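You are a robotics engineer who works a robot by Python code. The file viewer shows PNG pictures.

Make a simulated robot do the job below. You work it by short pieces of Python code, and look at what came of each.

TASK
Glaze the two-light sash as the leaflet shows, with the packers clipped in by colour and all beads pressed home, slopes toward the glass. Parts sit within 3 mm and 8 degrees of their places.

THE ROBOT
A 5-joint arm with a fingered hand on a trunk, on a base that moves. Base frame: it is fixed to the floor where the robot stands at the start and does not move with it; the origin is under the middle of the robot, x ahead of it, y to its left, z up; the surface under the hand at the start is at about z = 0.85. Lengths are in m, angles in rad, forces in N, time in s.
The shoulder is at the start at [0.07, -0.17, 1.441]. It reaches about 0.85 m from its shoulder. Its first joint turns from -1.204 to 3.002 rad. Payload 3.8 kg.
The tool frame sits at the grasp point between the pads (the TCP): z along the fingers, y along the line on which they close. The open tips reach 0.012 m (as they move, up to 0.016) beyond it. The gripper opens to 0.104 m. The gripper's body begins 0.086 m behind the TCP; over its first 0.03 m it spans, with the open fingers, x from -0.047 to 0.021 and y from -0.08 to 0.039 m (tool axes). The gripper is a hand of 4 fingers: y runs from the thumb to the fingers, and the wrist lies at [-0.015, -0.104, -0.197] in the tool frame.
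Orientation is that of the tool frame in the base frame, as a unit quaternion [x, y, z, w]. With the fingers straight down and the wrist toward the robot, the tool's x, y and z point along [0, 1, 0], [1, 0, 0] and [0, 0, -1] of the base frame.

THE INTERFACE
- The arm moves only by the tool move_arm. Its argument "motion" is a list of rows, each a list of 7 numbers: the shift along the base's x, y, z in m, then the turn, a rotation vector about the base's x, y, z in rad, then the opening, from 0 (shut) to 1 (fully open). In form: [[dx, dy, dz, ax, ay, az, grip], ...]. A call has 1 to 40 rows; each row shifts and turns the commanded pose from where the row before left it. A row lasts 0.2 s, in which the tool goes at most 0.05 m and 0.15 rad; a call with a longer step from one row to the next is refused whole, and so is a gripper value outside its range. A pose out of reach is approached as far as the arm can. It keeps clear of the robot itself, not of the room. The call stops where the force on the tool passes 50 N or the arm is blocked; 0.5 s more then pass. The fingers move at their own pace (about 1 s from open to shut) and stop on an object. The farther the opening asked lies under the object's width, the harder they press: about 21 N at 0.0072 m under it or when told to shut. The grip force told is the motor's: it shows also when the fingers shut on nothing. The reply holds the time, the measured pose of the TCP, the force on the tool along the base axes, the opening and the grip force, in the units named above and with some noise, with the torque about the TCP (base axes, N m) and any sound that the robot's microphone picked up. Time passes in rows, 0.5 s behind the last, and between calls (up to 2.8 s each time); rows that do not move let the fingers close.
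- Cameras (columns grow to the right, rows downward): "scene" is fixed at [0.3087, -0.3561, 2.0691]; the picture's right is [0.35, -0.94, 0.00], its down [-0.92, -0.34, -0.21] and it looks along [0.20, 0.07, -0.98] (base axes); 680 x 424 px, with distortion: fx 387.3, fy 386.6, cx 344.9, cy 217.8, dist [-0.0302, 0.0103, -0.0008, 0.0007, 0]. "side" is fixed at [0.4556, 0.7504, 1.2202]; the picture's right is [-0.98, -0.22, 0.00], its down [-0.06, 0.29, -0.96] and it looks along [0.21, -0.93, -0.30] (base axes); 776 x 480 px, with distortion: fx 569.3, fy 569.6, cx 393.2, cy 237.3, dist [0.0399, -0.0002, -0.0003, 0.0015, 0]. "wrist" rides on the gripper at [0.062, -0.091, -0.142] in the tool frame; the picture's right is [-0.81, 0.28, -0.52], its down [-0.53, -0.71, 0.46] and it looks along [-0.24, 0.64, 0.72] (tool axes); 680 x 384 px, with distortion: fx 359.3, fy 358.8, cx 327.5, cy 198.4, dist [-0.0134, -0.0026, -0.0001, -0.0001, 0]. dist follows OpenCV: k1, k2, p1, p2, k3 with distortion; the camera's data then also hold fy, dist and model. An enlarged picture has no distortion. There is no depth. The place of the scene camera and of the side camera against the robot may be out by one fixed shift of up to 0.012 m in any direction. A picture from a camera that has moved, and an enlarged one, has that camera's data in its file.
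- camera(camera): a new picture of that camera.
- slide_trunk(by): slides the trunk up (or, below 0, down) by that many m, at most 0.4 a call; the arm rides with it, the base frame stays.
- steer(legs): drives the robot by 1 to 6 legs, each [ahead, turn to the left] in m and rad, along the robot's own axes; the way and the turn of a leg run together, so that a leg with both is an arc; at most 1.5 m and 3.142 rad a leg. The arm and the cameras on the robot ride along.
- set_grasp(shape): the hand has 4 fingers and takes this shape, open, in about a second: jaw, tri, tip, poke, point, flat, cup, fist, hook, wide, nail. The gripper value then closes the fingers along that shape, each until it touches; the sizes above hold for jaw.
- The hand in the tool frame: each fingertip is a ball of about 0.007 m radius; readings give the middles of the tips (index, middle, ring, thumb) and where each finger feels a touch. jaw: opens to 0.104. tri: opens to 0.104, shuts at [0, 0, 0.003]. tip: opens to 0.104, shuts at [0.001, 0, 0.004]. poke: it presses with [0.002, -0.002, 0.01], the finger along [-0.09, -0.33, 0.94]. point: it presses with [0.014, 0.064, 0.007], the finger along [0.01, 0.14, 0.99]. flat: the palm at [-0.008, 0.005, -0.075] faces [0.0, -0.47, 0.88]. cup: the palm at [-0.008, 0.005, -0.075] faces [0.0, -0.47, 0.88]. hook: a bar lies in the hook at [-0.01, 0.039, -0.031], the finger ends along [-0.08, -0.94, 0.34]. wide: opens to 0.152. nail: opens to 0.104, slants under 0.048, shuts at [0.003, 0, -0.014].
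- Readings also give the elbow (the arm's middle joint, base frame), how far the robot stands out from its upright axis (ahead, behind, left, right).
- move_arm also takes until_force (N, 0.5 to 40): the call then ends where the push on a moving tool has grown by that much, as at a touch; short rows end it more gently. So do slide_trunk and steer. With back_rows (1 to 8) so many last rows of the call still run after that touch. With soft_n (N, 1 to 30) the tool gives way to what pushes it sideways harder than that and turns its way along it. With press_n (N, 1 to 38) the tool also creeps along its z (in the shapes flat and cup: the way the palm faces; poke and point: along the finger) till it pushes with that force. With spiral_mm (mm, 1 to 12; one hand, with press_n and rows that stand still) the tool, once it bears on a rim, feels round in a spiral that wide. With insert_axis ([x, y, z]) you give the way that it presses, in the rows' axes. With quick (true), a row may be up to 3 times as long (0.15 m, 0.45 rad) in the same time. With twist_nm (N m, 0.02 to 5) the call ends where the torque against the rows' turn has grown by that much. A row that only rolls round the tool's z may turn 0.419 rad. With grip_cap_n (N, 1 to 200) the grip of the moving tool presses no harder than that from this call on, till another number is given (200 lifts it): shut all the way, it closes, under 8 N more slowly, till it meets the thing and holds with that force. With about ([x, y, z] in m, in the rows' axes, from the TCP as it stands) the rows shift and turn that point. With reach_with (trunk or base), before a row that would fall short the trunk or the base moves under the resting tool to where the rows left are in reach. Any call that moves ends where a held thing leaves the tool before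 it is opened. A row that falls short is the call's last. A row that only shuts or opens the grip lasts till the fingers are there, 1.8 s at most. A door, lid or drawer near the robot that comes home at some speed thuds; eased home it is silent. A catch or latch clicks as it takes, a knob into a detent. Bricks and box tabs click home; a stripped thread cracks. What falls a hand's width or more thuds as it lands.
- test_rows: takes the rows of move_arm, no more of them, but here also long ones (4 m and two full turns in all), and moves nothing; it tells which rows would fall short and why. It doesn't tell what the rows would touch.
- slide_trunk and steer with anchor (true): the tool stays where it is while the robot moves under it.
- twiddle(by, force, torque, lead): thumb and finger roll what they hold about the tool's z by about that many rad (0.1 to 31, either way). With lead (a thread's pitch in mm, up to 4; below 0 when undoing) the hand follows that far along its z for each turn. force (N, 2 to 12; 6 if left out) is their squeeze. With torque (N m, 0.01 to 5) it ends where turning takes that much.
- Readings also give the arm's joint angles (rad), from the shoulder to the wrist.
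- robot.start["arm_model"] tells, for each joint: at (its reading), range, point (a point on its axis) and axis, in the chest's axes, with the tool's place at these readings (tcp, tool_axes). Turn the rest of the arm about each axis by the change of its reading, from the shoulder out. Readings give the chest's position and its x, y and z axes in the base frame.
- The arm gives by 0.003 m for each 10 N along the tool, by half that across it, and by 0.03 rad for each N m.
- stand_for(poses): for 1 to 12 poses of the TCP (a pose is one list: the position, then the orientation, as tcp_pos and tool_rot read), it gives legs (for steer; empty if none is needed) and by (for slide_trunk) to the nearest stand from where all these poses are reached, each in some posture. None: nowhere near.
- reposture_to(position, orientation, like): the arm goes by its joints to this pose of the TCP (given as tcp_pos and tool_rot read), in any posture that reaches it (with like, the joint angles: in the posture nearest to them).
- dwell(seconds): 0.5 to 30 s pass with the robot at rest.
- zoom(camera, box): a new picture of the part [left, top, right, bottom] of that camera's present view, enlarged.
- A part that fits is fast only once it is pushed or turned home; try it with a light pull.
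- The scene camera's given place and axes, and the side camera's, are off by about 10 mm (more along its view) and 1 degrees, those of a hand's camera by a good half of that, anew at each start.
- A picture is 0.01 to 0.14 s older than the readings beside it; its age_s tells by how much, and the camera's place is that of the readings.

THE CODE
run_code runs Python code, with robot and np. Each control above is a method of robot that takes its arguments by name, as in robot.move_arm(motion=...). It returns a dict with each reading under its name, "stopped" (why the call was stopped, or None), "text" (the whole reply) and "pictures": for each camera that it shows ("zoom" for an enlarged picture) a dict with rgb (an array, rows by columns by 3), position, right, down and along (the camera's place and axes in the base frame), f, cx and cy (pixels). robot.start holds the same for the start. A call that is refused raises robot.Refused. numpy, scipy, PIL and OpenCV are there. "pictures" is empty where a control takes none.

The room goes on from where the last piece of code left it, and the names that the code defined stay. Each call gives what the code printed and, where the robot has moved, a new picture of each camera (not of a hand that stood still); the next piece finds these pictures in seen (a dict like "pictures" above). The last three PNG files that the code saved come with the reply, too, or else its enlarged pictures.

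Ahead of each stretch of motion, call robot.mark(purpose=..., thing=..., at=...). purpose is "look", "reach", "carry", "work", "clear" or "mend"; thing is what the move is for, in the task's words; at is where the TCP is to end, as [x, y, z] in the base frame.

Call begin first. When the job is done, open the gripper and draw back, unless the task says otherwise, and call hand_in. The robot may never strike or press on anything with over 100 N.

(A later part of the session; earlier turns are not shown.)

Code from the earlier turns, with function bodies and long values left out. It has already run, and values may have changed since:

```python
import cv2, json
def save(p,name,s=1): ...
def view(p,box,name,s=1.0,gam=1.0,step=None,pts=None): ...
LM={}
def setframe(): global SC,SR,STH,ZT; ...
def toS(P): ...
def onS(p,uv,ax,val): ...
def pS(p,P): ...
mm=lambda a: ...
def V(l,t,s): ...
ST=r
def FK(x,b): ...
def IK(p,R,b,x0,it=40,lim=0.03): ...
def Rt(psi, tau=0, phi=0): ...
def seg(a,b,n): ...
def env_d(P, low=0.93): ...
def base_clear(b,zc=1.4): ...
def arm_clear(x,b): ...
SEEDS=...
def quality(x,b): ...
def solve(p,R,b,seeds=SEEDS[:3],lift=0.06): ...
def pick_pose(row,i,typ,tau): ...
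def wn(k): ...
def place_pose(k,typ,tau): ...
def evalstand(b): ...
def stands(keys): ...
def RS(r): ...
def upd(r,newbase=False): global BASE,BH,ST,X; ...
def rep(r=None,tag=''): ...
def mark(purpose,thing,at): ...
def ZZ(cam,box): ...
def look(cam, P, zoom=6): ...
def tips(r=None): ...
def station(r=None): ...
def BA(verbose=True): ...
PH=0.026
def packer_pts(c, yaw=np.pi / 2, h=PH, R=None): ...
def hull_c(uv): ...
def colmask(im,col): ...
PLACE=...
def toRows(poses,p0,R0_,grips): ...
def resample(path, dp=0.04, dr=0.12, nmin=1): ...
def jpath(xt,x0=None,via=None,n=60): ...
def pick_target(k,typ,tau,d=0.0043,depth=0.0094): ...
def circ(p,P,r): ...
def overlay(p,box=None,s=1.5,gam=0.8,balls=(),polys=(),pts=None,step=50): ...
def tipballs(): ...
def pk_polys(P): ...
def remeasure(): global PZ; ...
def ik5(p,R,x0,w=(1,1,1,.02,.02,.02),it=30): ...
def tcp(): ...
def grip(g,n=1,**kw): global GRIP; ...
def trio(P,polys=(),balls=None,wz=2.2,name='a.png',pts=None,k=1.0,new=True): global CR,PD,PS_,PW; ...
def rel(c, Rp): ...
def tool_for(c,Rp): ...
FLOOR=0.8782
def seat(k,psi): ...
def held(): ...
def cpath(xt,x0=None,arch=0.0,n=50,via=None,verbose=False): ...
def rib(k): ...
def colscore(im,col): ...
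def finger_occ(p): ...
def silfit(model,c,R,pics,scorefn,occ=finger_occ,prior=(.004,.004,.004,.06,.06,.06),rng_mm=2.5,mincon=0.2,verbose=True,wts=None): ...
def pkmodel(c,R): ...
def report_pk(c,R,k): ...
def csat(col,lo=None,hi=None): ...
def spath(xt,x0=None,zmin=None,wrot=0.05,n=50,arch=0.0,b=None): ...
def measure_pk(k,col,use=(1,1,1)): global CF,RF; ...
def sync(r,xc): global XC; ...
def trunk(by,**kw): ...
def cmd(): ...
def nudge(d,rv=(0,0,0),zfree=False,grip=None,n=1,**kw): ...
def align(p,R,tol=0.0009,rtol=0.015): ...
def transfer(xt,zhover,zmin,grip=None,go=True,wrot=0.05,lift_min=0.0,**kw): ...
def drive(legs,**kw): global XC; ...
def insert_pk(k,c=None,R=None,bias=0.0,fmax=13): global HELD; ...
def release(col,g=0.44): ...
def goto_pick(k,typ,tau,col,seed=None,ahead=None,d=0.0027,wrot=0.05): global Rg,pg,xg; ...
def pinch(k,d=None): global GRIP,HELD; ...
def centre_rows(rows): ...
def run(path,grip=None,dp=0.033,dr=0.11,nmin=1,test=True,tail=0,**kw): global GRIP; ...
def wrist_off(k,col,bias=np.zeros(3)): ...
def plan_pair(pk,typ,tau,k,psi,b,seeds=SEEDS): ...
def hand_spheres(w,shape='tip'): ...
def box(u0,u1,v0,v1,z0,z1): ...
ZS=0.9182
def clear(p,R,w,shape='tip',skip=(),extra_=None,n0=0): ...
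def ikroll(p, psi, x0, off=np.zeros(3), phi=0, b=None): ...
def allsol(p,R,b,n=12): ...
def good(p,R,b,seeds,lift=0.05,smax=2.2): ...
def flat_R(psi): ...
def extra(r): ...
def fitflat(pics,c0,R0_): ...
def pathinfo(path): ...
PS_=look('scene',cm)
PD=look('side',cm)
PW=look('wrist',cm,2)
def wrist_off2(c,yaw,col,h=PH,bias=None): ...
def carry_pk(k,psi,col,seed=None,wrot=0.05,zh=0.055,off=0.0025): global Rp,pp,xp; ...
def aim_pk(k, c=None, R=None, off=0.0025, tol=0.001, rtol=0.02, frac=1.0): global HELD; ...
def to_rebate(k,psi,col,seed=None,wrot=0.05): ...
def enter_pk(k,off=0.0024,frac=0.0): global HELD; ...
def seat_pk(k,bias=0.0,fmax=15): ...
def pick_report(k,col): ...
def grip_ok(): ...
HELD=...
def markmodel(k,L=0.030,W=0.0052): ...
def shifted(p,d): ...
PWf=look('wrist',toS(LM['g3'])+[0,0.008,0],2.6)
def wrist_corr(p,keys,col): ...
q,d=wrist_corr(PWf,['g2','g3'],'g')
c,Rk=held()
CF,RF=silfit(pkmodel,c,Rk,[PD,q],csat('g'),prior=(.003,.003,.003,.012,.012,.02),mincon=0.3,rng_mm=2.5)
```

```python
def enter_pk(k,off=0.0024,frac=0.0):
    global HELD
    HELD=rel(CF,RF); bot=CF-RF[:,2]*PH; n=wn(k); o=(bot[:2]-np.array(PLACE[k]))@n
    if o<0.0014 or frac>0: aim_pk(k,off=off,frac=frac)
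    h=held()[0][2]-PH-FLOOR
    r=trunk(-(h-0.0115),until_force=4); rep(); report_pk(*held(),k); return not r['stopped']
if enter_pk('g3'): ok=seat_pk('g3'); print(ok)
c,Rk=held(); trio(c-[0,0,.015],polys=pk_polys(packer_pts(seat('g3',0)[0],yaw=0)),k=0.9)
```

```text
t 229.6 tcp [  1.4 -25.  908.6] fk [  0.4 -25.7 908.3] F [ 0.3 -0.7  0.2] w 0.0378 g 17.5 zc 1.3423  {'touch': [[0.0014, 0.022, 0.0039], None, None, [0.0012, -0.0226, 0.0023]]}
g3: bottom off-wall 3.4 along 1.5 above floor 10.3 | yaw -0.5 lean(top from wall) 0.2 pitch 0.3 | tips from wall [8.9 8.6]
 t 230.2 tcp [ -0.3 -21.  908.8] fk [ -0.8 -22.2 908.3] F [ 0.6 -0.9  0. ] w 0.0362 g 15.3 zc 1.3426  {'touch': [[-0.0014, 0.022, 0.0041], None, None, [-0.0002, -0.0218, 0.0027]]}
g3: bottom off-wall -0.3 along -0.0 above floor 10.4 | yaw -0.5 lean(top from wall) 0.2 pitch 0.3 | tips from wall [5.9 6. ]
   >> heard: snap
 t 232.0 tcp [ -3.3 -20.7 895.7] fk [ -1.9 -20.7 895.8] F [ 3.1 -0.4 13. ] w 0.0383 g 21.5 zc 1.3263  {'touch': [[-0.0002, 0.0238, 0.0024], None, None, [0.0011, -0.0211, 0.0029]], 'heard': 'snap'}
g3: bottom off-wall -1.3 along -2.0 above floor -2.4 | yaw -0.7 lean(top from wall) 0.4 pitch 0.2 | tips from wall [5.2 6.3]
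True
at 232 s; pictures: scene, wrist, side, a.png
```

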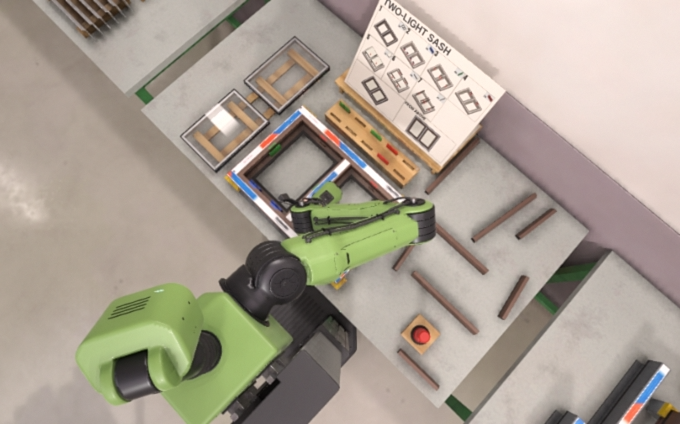

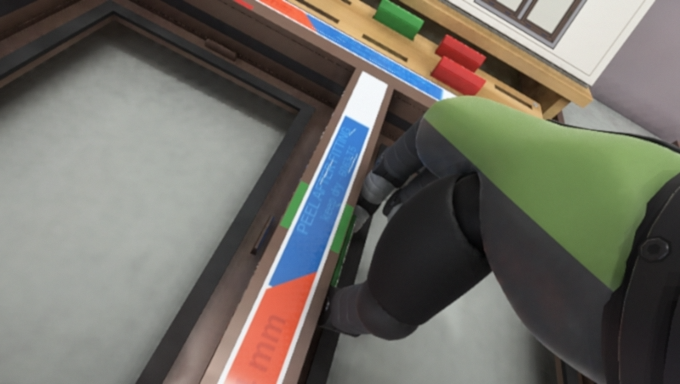

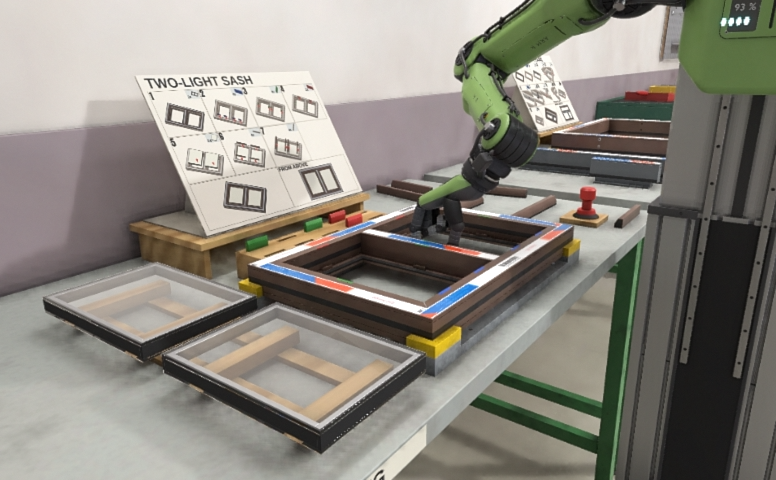

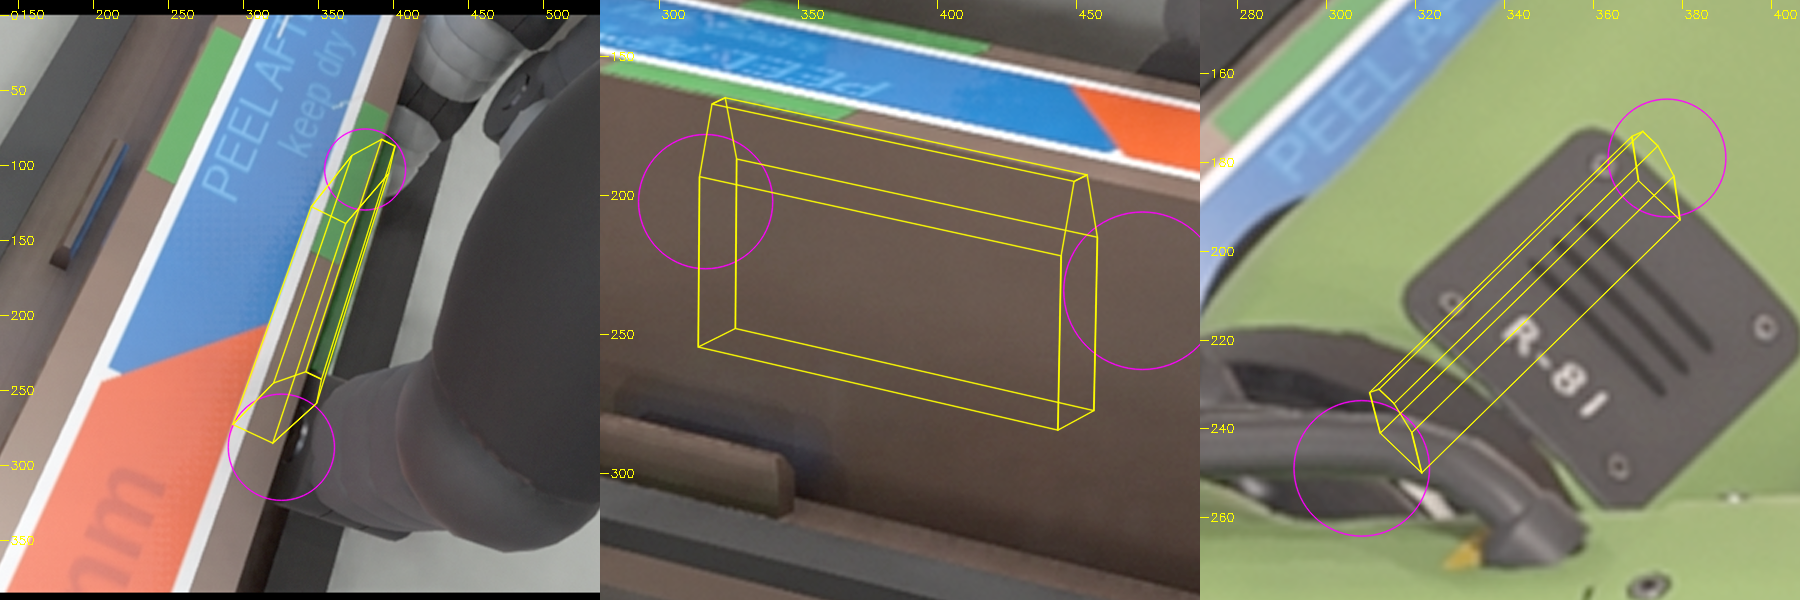

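```python
WB=np.array([-0.0003,0.0007,0.0002])
release('g'); rep()
goto_pick('F0','M',16,'g',SEEDS[0],ahead=-0.30-BASE[1],d=0.0017)
a,b,o=pick_report('F0','g')
```

```text
t 233.9 tcp [ -1.4 -21.3 895.9] fk [ -1.6 -21.1 896.4] F [ 0.1 -1.6  0. ] w 0.0459 g 0.0 zc 1.3255  {'touch': [None, None, None, [0.0059, -0.0296, 0.0045]]}
[-0.9701  1.847   1.1975  0.1422  1.6838  1.266 ] 9.778876941333698e-11 0.04495122188920184
base [-0.405  -0.2978] 90.02
 t 236.7 tcp [ -1.5 -88.2 945.1] fk [ -1.8 -88.5 945.3] F [ 0.7 -0.3  0.5] w 0.0465 g 0.0 zc 1.3745  
lift 0.0 {'zmin': 0.942, 'zmax': 1.019, 'end': [256.7, 140.4, 1018.8], 'clear': 0.097, 'tilt': 16.0, 'jump': 0.049}
   band -3.0..0.5 mm
 t 240.7 tcp [ 258.3  138.6 1019.2] fk [ 257.8  139.2 1019.4] F [ 0.5  0.6 -1.1] w 0.0557 g 0.0 zc 1.3747  
aligned t 241.5 tcp [ 257.5  138.7 1019. ] fk [ 257.2  140.2 1019.6] F [-0.   0.9 -1. ] w 0.0557 g 0.0 zc 1.3743  
 t 243.3 tcp [256.6 139.2 913.3] fk [256.2 140.  913.1] F [-0.4  0.1 -0.4] w 0.0557 g 0.0 zc 1.2683  
[[ -1.8  34.9  -7.2]
 [ -1.5 -38.2  -7.6]]
tips minus packer top (wrist camera) [-2.9 -0.7 -7.9] in tool [-4.6  0.7 -2.8]
cmd [-1.9 -0.5 -9. ] read [-2.  -0.8 -8.1] [[ -1.8  34.9  -7.2]
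 [ -1.5 -38.2  -7.6]]
at 243 s; pictures: scene, wrist, side, a.png
```

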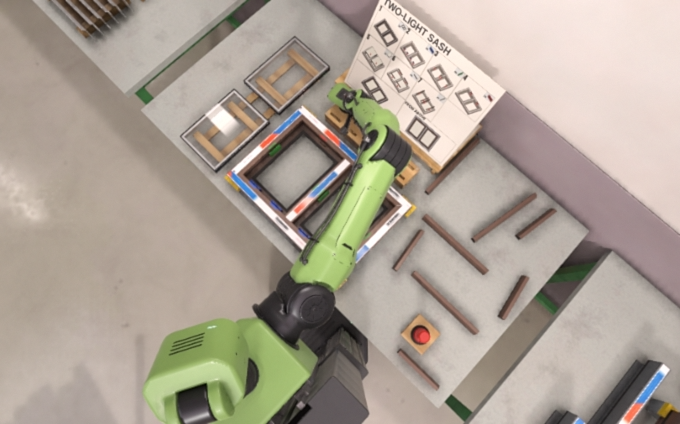

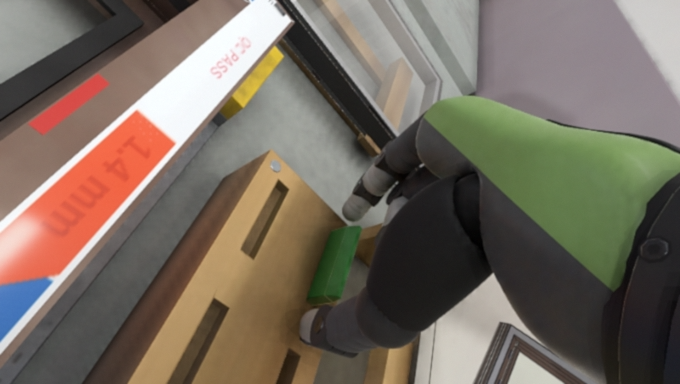

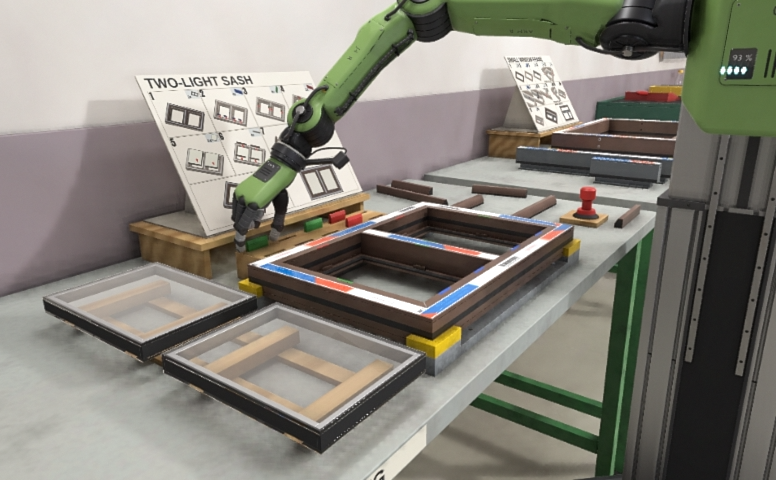

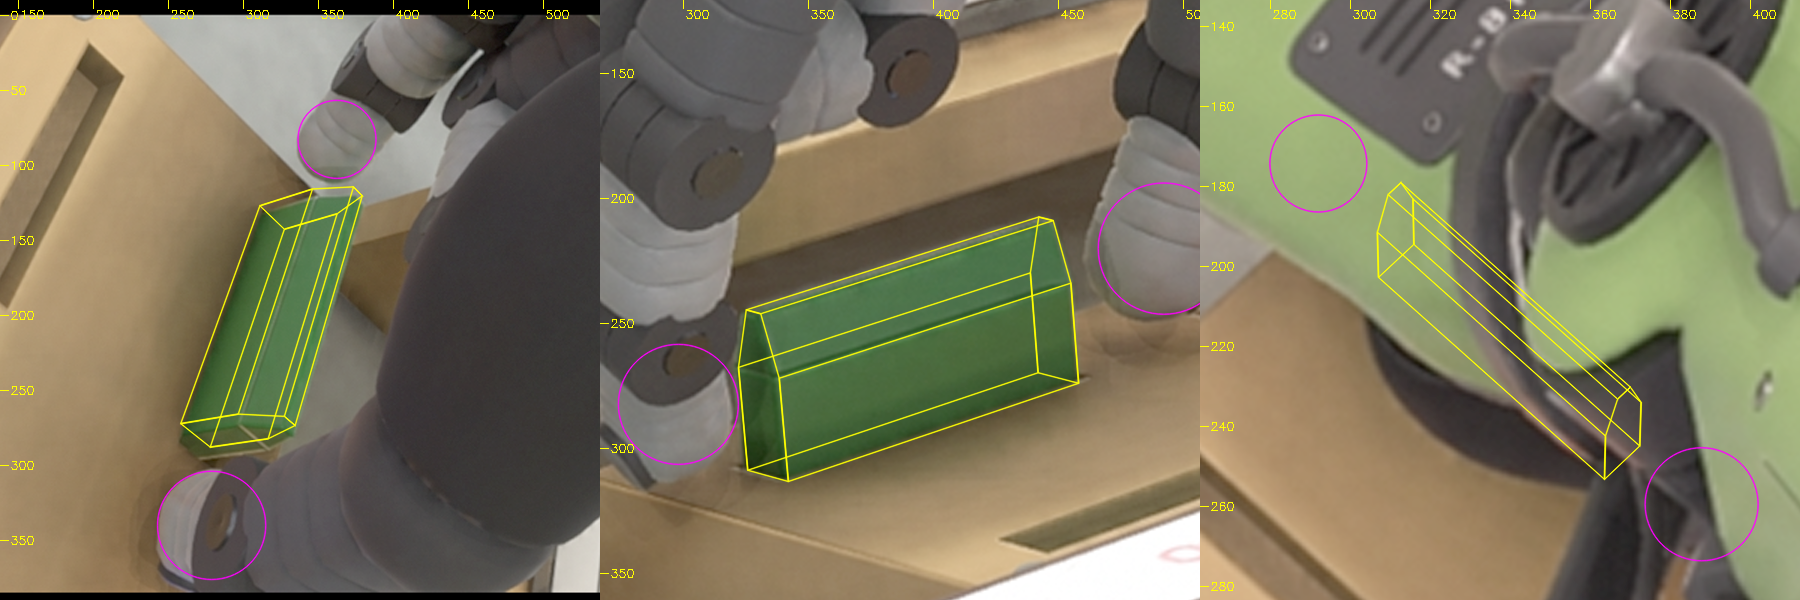

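```python
def measure_pk(k,col,use=(1,1,1),marks=None):
    global CF,RF,PWc
    c,Rk=held(); trio(c-[0,0,.02],wz=1.8,k=1.0); report_pk(c,Rk,k)
    PWc=PW; ww=0.4
    if marks: PWc,_=wrist_corr(PW,marks,col); ww=1.0
    pics=[p for p,u in zip((PD,PS_,PWc),use) if u]
    CF,RF=silfit(pkmodel,c,Rk,pics,csat(col),prior=(.002,.002,.002,.012,.012,.02),mincon=0.35,rng_mm=2.6,wts=[{'side':1,'scene':1,'wrist':ww}[p['cam']] for p in pics]); report_pk(CF,RF,k)
    trio(c-[0,0,.02],polys=pk_polys(packer_pts(CF,R=RF))+[rib(k),markmodel(k,.028,.0046)(toS(LM[k]),np.eye(3))],new=False,k=0.9)
pinch('F0',[0.0007,0.0003,-0.0008])
if grip_ok():
    to_rebate('g4',0,'g',np.array([-0.84,0.73,2.2,-1.76,1.93,1.4]))
else:
    c,Rk=held(); trio(c-[0,0,.005],polys=pk_polys(packer_pts(c,R=Rk,h=0.0197)))
```

```text
shift [0.6 0.2 0.4] [-0.03 -0.04 -0.04]
 t 244.8 tcp [258.2 139.4 910.9] fk [256.8 139.9 912. ] F [ 0.3  0.5 -0.2] w 0.0374 g 20.7 zc 1.2669  {'touch': [[0.001, 0.0231, 0.0041], None, None, [0.0, -0.0212, 0.0034]]}
held [-3.3  0.6 -4.7]
grip ok True
[-0.843   0.7317  2.1982 -1.7583  1.9338  1.3959] 2.7671761253393845e-11
lift 0.1837 {'zmin': 0.954, 'zmax': 1.096, 'end': [1.2, -194.5, 953.7], 'clear': 0.132, 'tilt': 17.4, 'jump': 0.06}
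   band -2.0..2.5 mm
 t 251.7 tcp [   1.9 -193.5  952.3] fk [   1.9 -194.2  952.5] F [ 0.2  0.5 -0.1] w 0.0371 g 16.7 zc 1.4515  {'touch': [[0.0009, 0.0218, 0.0042], None, None, [-0.001, -0.0225, 0.0032]]}
g4: bottom off-wall 3.6 along -0.7 above floor 53.7 | yaw 0.1 lean(top from wall) -0.1 pitch -0.1 | tips from wall [10.   8.6]
fit d [ 2.1 -1.7 -0.9] rot deg [0.1 0.7 0.8] [('side', 47, 0.15), ('scene', 0, None), ('wrist', 40, 0.14)]
g4: bottom off-wall 2.0 along -2.4 above floor 52.8 | yaw -0.7 lean(top from wall) -0.2 pitch -0.7 | tips from wall [10.   8.6]
at 252 s; pictures: scene, wrist, side, a.png
```

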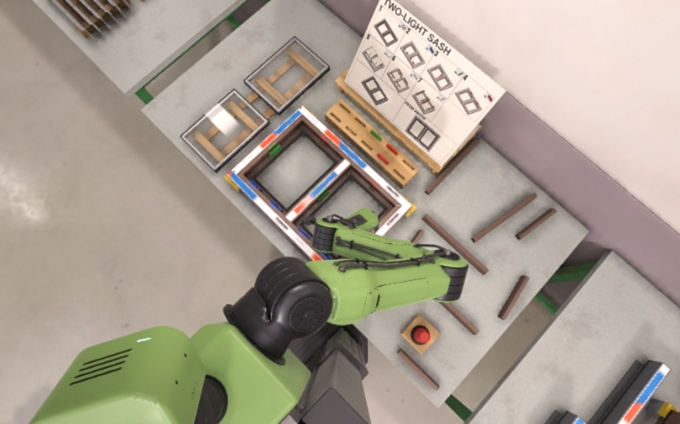

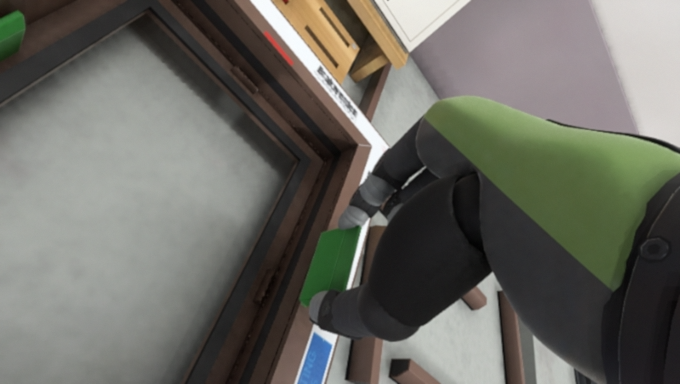

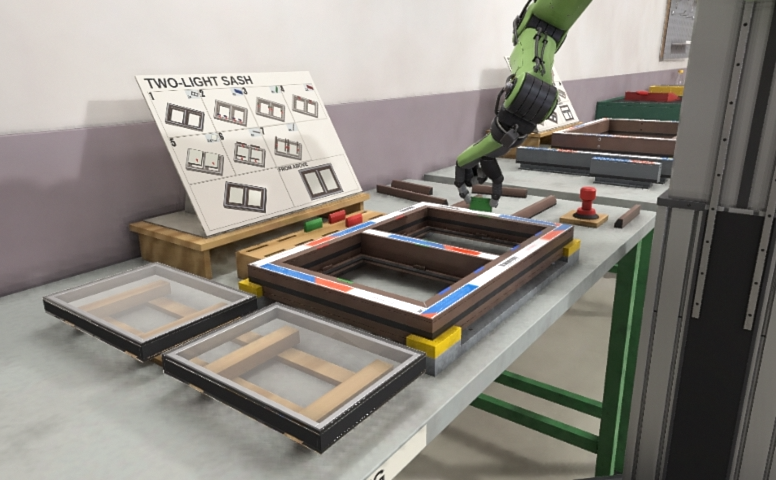

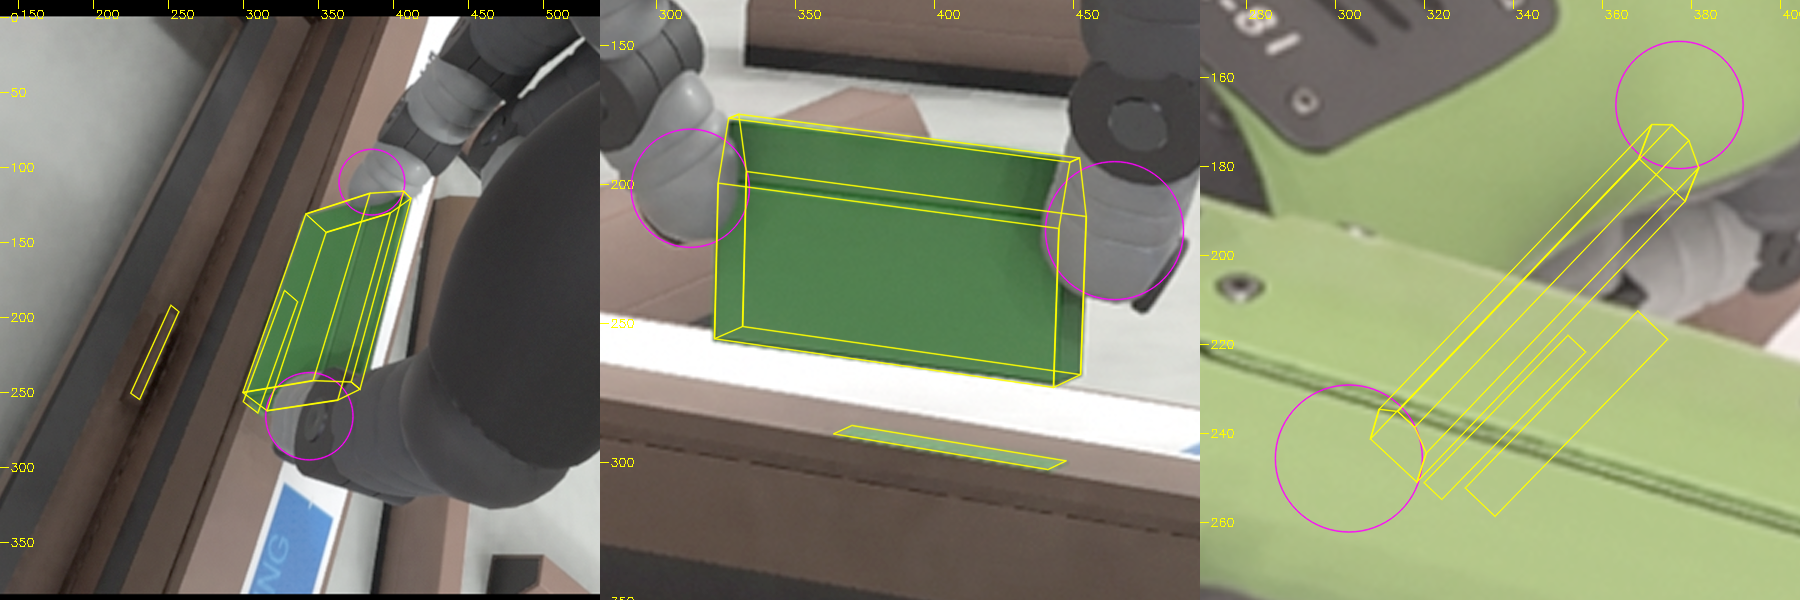

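```python
def sash_lines():
    L=[]
    for v0,v1 in((0.015,0.2044),(-0.2044,-0.015)):
        for z,ins in((ZS,0),(FLOOR,0),(FLOOR,0.024)):
            a=0.1293-ins; L.append(np.array([[-a,v0+ins,z],[a,v0+ins,z],[a,v1-ins,z],[-a,v1-ins,z]]))
    return L
def dens(P,n=12): return np.concatenate([np.linspace(a,b,n,endpoint=False) for a,b in zip(P,np.roll(P,-1,0))])
def wview(p,name='a.png',s=2.2,polys=(),gam=.6):
    c=view(p,[0,0,*p['rgb'].shape[1::-1]],None,s,gam,50); pos=toS(p['position']); al=SR.T@np.array(p['along'])
    for P in list(polys):
        Q=dens(P,16); Q=np.r_[Q,Q[:1]]; ok=(Q-pos)@al>0.04; uv=(pS(p,Q)+.5)*s-.5
        for i in range(len(Q)-1):
            if ok[i] and ok[i+1] and np.abs(uv[i:i+2]).max()<4000: cv2.line(c,tuple((uv[i]*8).round().astype(int).tolist()),tuple((uv[i+1]*8).round().astype(int).tolist()),(255,255,0),1,cv2.LINE_AA,3)
    save(c,name)
PWf=look('wrist',np.array([0.03,-0.18,0.90]),1.6)
q,d=wrist_corr(PWf,['r2'],'r')
wview(q,polys=sash_lines()+[rib('g4'),rib('r2'),markmodel('r2',.028,.0046)(toS(LM['r2']),np.eye(3))])
```

```text
fit d [0. 0. 0.] rot deg [0. 0. 0.] [('wrist', 0, None)]
camera shift [0. 0. 0.]
at 252 s; pictures: a.png
```

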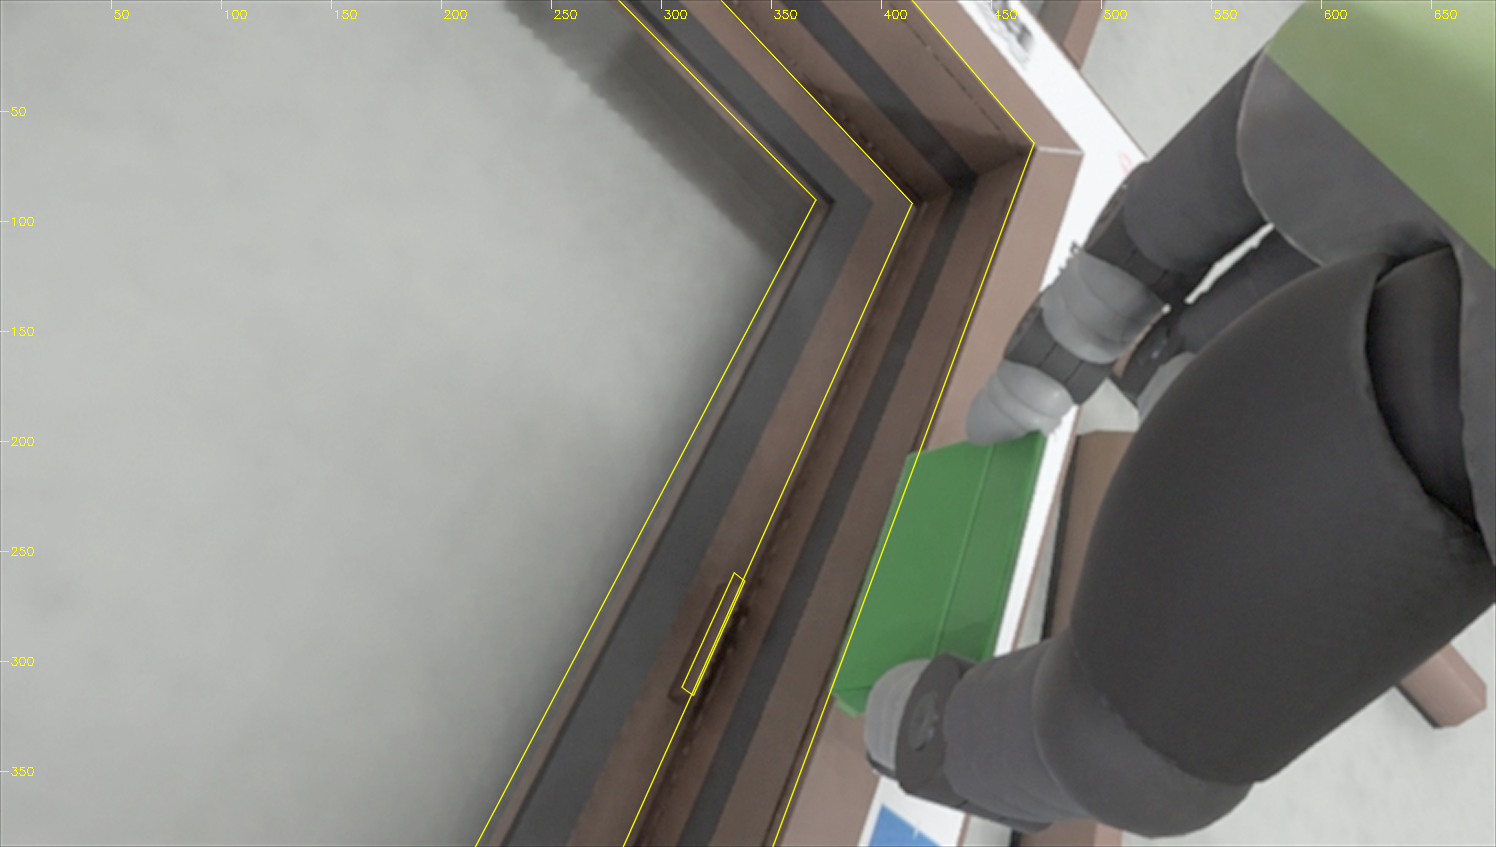

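```python
v=V(0,0,2.2)
P0=np.array([0.1293,-0.2044,ZS]); a=onS(PWf,v(1037,146),2,ZS); print(mm(a-P0))
a2=onS(PWf,v(854,716),2,ZS); print('mark near corner',mm(a2),onS(PWf,v(832,703),2,ZS))
q=shifted(PWf,np.r_[(P0-a)[:2]*0.7,0]); c,Rk=held()
CF,RF=silfit(pkmodel,c,Rk,[PD,q],csat('g'),prior=(.003,.003,.003,.012,.012,.02),mincon=0.3,rng_mm=2.5); report_pk(CF,RF,'g4')
wview(q,polys=sash_lines()+[rib('g4'),markmodel('g4',.028,.0046)(toS(LM['g4']),np.eye(3))]+pk_polys(packer_pts(CF,R=RF)))
```

```text
[[ 0.2 -1.3  0. ]]
mark near corner [[ -13.8 -210.6  918.2]] [[-0.0143 -0.2056  0.9182]]
Traceback (most recent call last):
  File "code120", line 4, in <module>
    q=shifted(PWf,np.r_[(P0-a)[:2]*0.7,0]); c,Rk=held()
                  ~~~~~^^^^^^^^^^^^^^^^^^
ValueError: all the input arrays must have same number of dimensions, but the array at index 0 has 2 dimension(s) and the array at index 1 has 1 dimension(s)
at 252 s; pictures: none, as the robot has not moved
```

```python
q=shifted(PWf,[0.0,0.0013,0]); c,Rk=held()
CF,RF=silfit(pkmodel,c,Rk,[PD,q],csat('g'),prior=(.003,.003,.003,.012,.012,.02),mincon=0.3,rng_mm=2.5); report_pk(CF,RF,'g4')
wview(q,polys=sash_lines()+[rib('g4'),markmodel('g4',.028,.0046)(toS(LM['g4']),np.eye(3))]+pk_polys(packer_pts(CF,R=RF)))
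```

```text
fit d [ 1.3 -0.3 -0.5] rot deg [0.5 0.7 0.9] [('side', 47, 0.11), ('wrist', 41, 0.19)]
g4: bottom off-wall 3.6 along -1.7 above floor 53.2 | yaw -0.8 lean(top from wall) -0.6 pitch -0.8 | tips from wall [10.   8.6]
at 252 s; pictures: a.png
```

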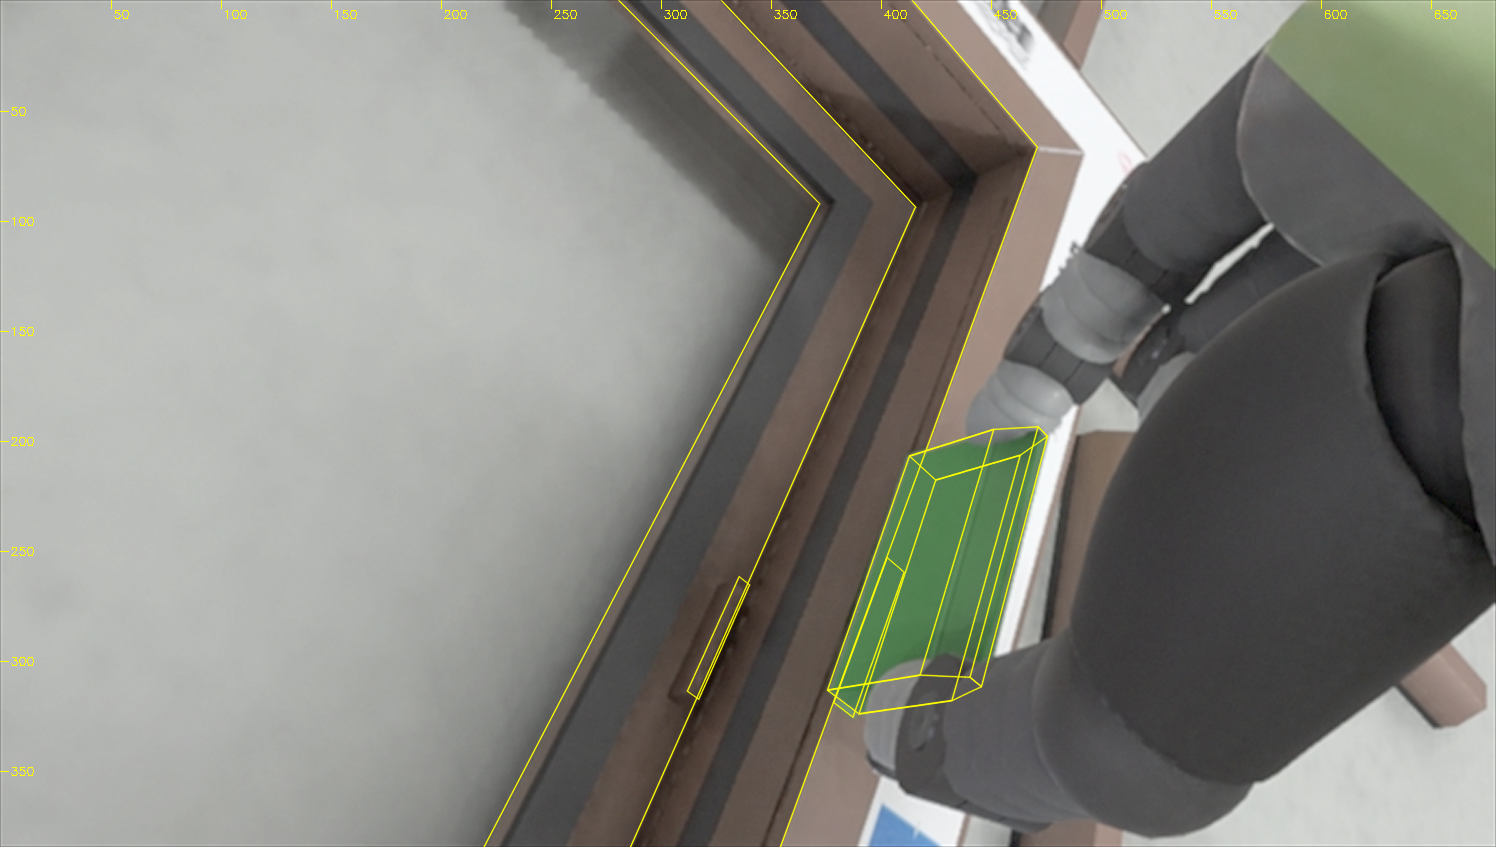

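```python
if enter_pk('g4'): ok=seat_pk('g4',bias=0.0003); print(ok)
c,Rk=held(); trio(c-[0,0,.015],polys=pk_polys(packer_pts(seat('g4',0)[0],yaw=0)),k=0.9)
```

```text
t 255.0 tcp [   2.3 -193.4  909.2] fk [   1.9 -193.2  909.5] F [-0.5  0.7 -0.4] w 0.0371 g 16.7 zc 1.4088  {'touch': [[-0.0006, 0.0221, 0.0037], None, None, [-0.0012, -0.0218, 0.0031]]}
g4: bottom off-wall 4.2 along -1.8 above floor 10.2 | yaw -0.8 lean(top from wall) -0.6 pitch -0.8 | tips from wall [10.1  8.7]
 t 255.6 tcp [   0.9 -196.4  911.7] fk [  -0.  -196.1  911.9] F [ 0.3  2.5 -0.3] w 0.0369 g 17.1 zc 1.4089  {'touch': [[0.0, 0.023, 0.0048], None, None, [0.0008, -0.0225, 0.0031]]}
g4: bottom off-wall 1.3 along -0.2 above floor 12.6 | yaw -0.9 lean(top from wall) -0.7 pitch -0.8 | tips from wall [7.2 7.6]
 t 257.1 tcp [   0.  -196.2  903.2] fk [  -0.1 -196.2  903.6] F [-0.5  1.6  0.5] w 0.0369 g 18.4 zc 1.3995 the force on the tool changed by as much as was asked; the commanded pose is now the measured one {'touch': [[0.0002, 0.0237, 0.004], None, None, [-0.0002, -0.0217, 0.0021]]}
g4: bottom off-wall 1.2 along 0.3 above floor 4.2 | yaw -0.8 lean(top from wall) -0.6 pitch -0.8 | tips from wall [6.9 8.3]
 t 258.6 tcp [  -0.8 -194.8  895.7] fk [  -0.6 -194.   895.9] F [-1.2  0.5 10.8] w 0.0372 g 17.9 zc 1.3895  {'touch': [[-0.001, 0.0231, 0.0043], None, None, [-0.0017, -0.0214, 0.0029]]}
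g4: bottom off-wall 3.0 along 0.8 above floor -3.4 | yaw -0.9 lean(top from wall) -0.6 pitch -0.5 | tips from wall [8.  8.2]
False
at 259 s; pictures: scene, wrist, side, a.png
```

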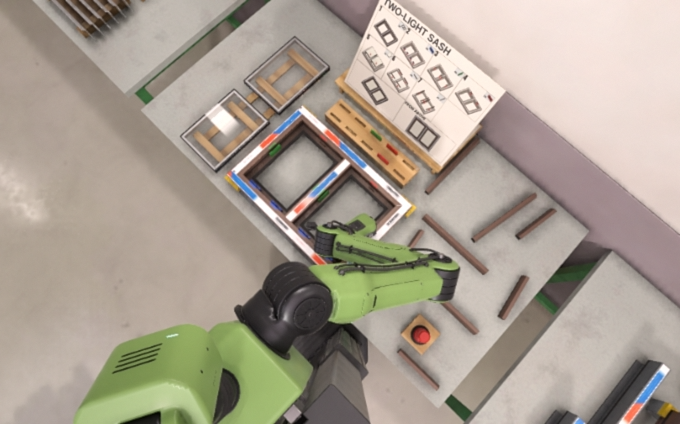

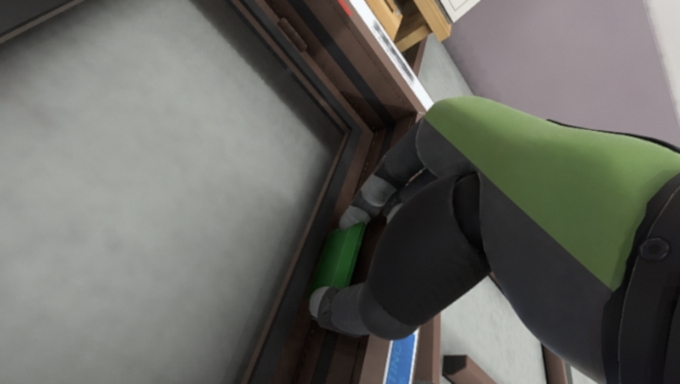

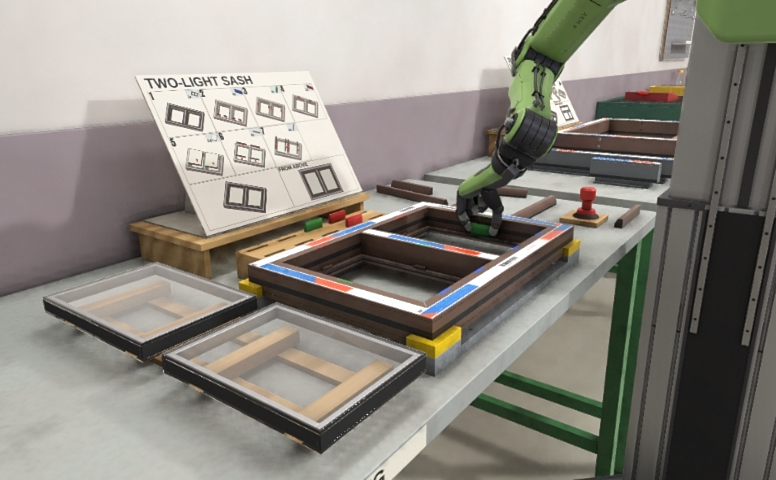

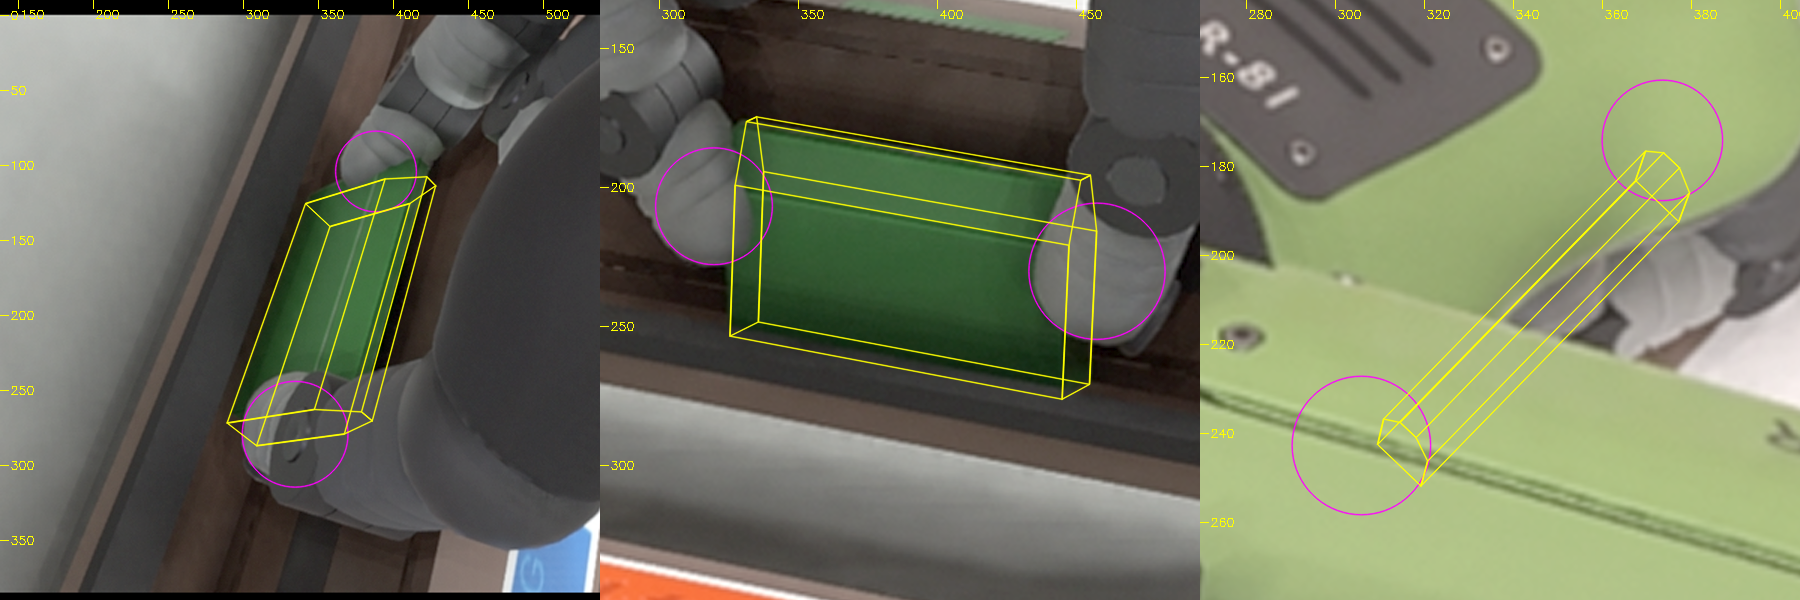

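```python
cs,Rs=seat('g4',0)
PWf=look('wrist',np.array([0.03,-0.18,0.90]),1.6)
cf,Rf=silfit(pkmodel,cs+[0,0.002,0],Rs,[PD,PWf],csat('g',0.0,0.22),prior=(.003,.003,.003,.1,.03,.02),mincon=0.3,rng_mm=2.5); report_pk(cf,Rf,'g4')
wview(PWf,polys=sash_lines()+[rib('g4'),markmodel('g4',.028,.0046)(toS(LM['g4']),np.eye(3))]+pk_polys(packer_pts(cf,R=Rf)),gam=.5)
save(overlay(PD,[290,130,490,300],s=6,polys=pk_polys(packer_pts(cf,R=Rf)),gam=.5),'b.png')
```

```text
fit d [0.4 0.1 0.3] rot deg [-4.2  0.1  0.3] [('side', 41, 0.23), ('wrist', 33, 0.09)]
g4: bottom off-wall 0.2 along -0.3 above floor 0.4 | yaw -0.3 lean(top from wall) 4.2 pitch -0.1 | tips from wall [8.  8.2]
at 259 s; pictures: a.png, b.png
```

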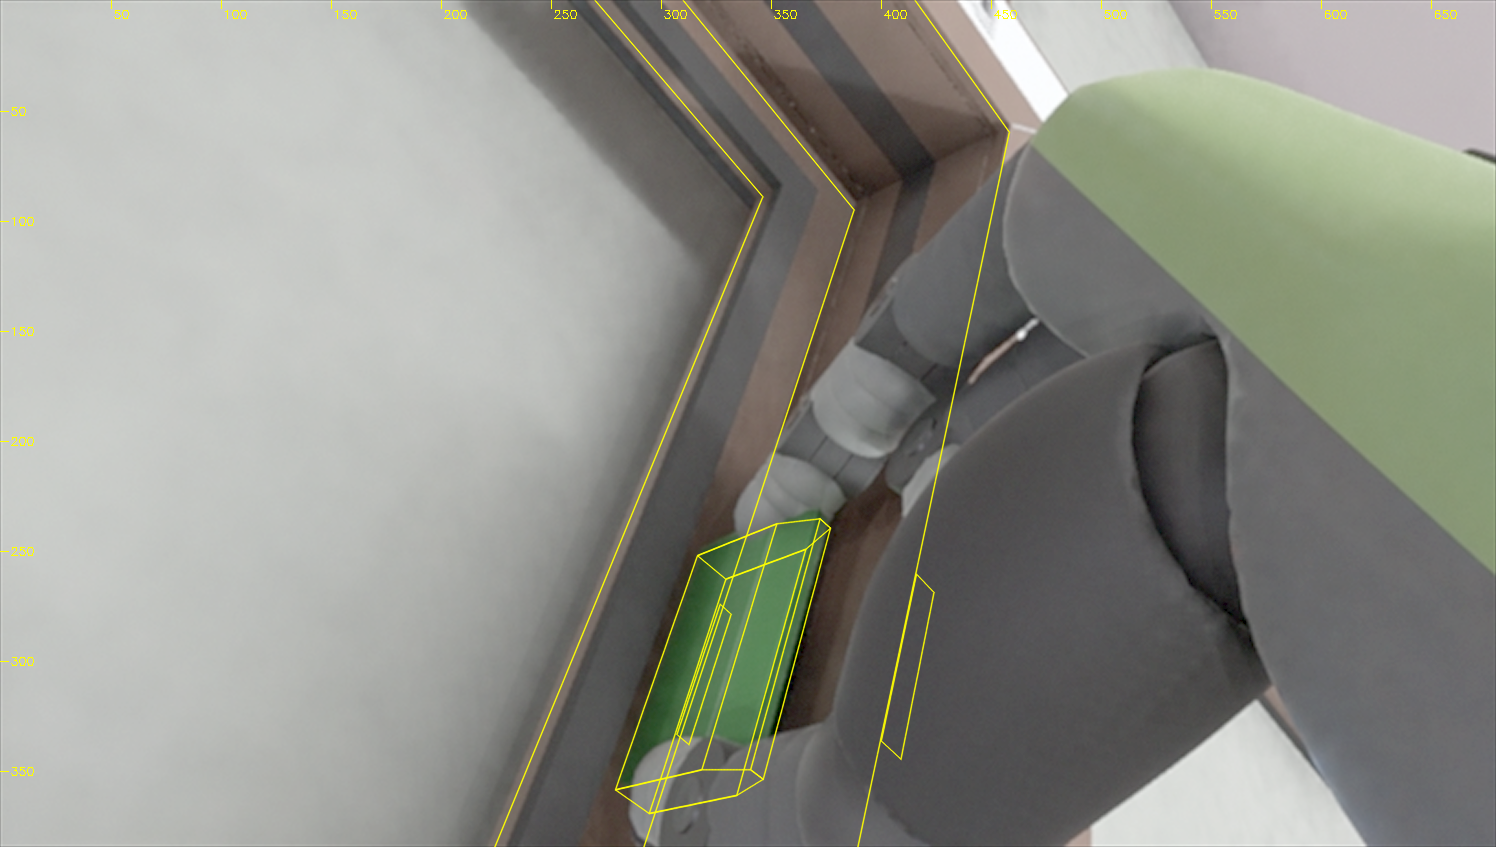

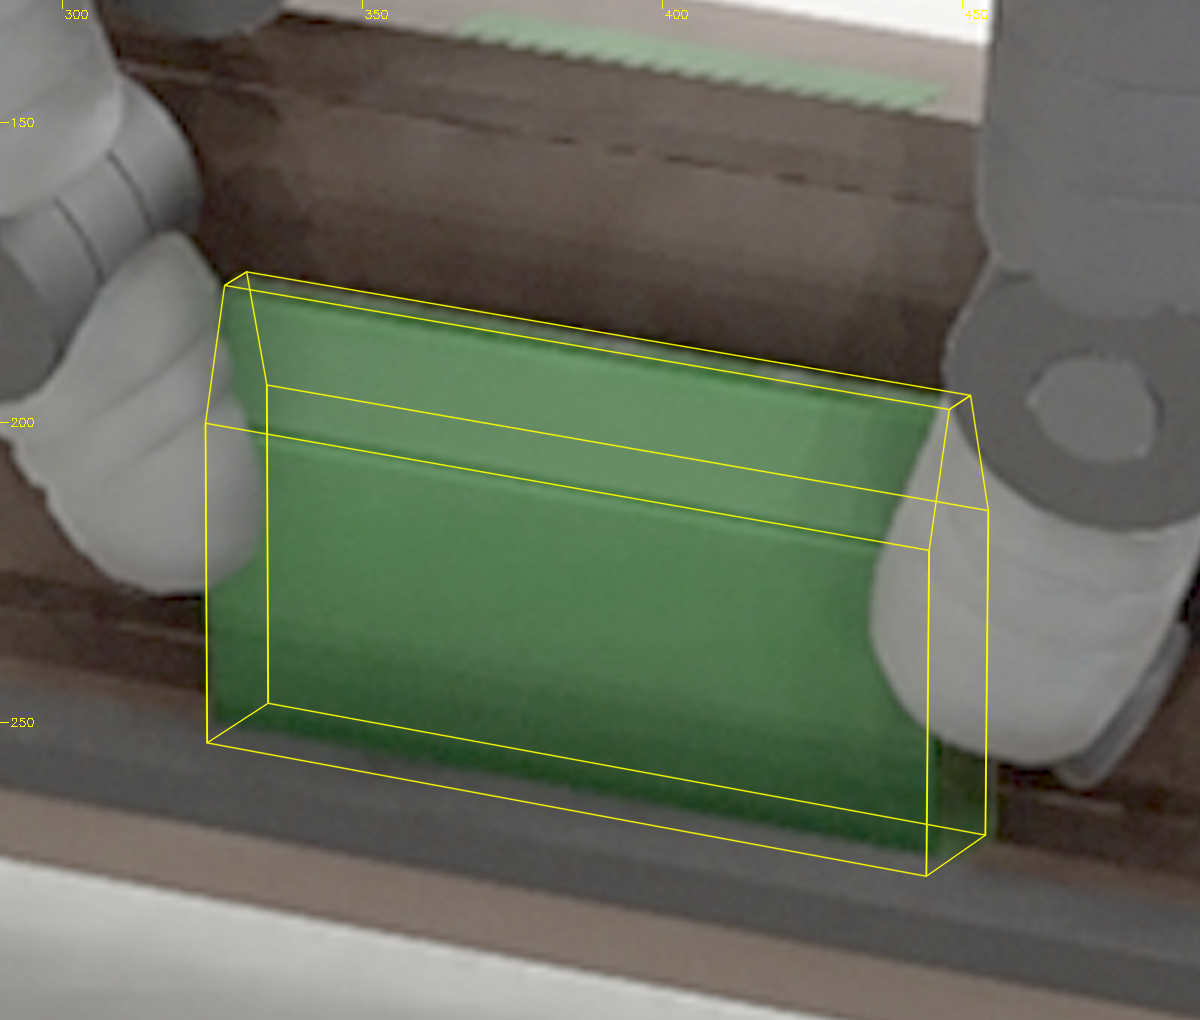

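```python
r=nudge([0,-0.002,0],zfree=True); rep()
if 'snap' not in r['text']:
    r=trunk(-0.003,until_force=9); rep()
c,Rk=held(); trio(cs-[0,0,.015],polys=pk_polys(packer_pts(cs,yaw=0)),k=0.9)
```

```text
t 259.0 tcp [  -0.9 -195.3  895.8] fk [  -1.3 -195.2  895.8] F [ 1.   3.3 10.8] w 0.0374 g 18.9 zc 1.3891  {'touch': [[-0.0012, 0.0241, 0.004], None, None, [-0.0009, -0.0207, 0.0029]]}
 t 259.7 tcp [  -1.6 -194.4  894.4] fk [  -1.  -195.6  895.2] F [ 0.1  3.3 17. ] w 0.0374 g 18.3 zc 1.3863  {'touch': [[-0.0014, 0.024, 0.0039], None, None, [-0.0019, -0.0216, 0.003]]}
at 260 s; pictures: scene, wrist, side, a.png
```

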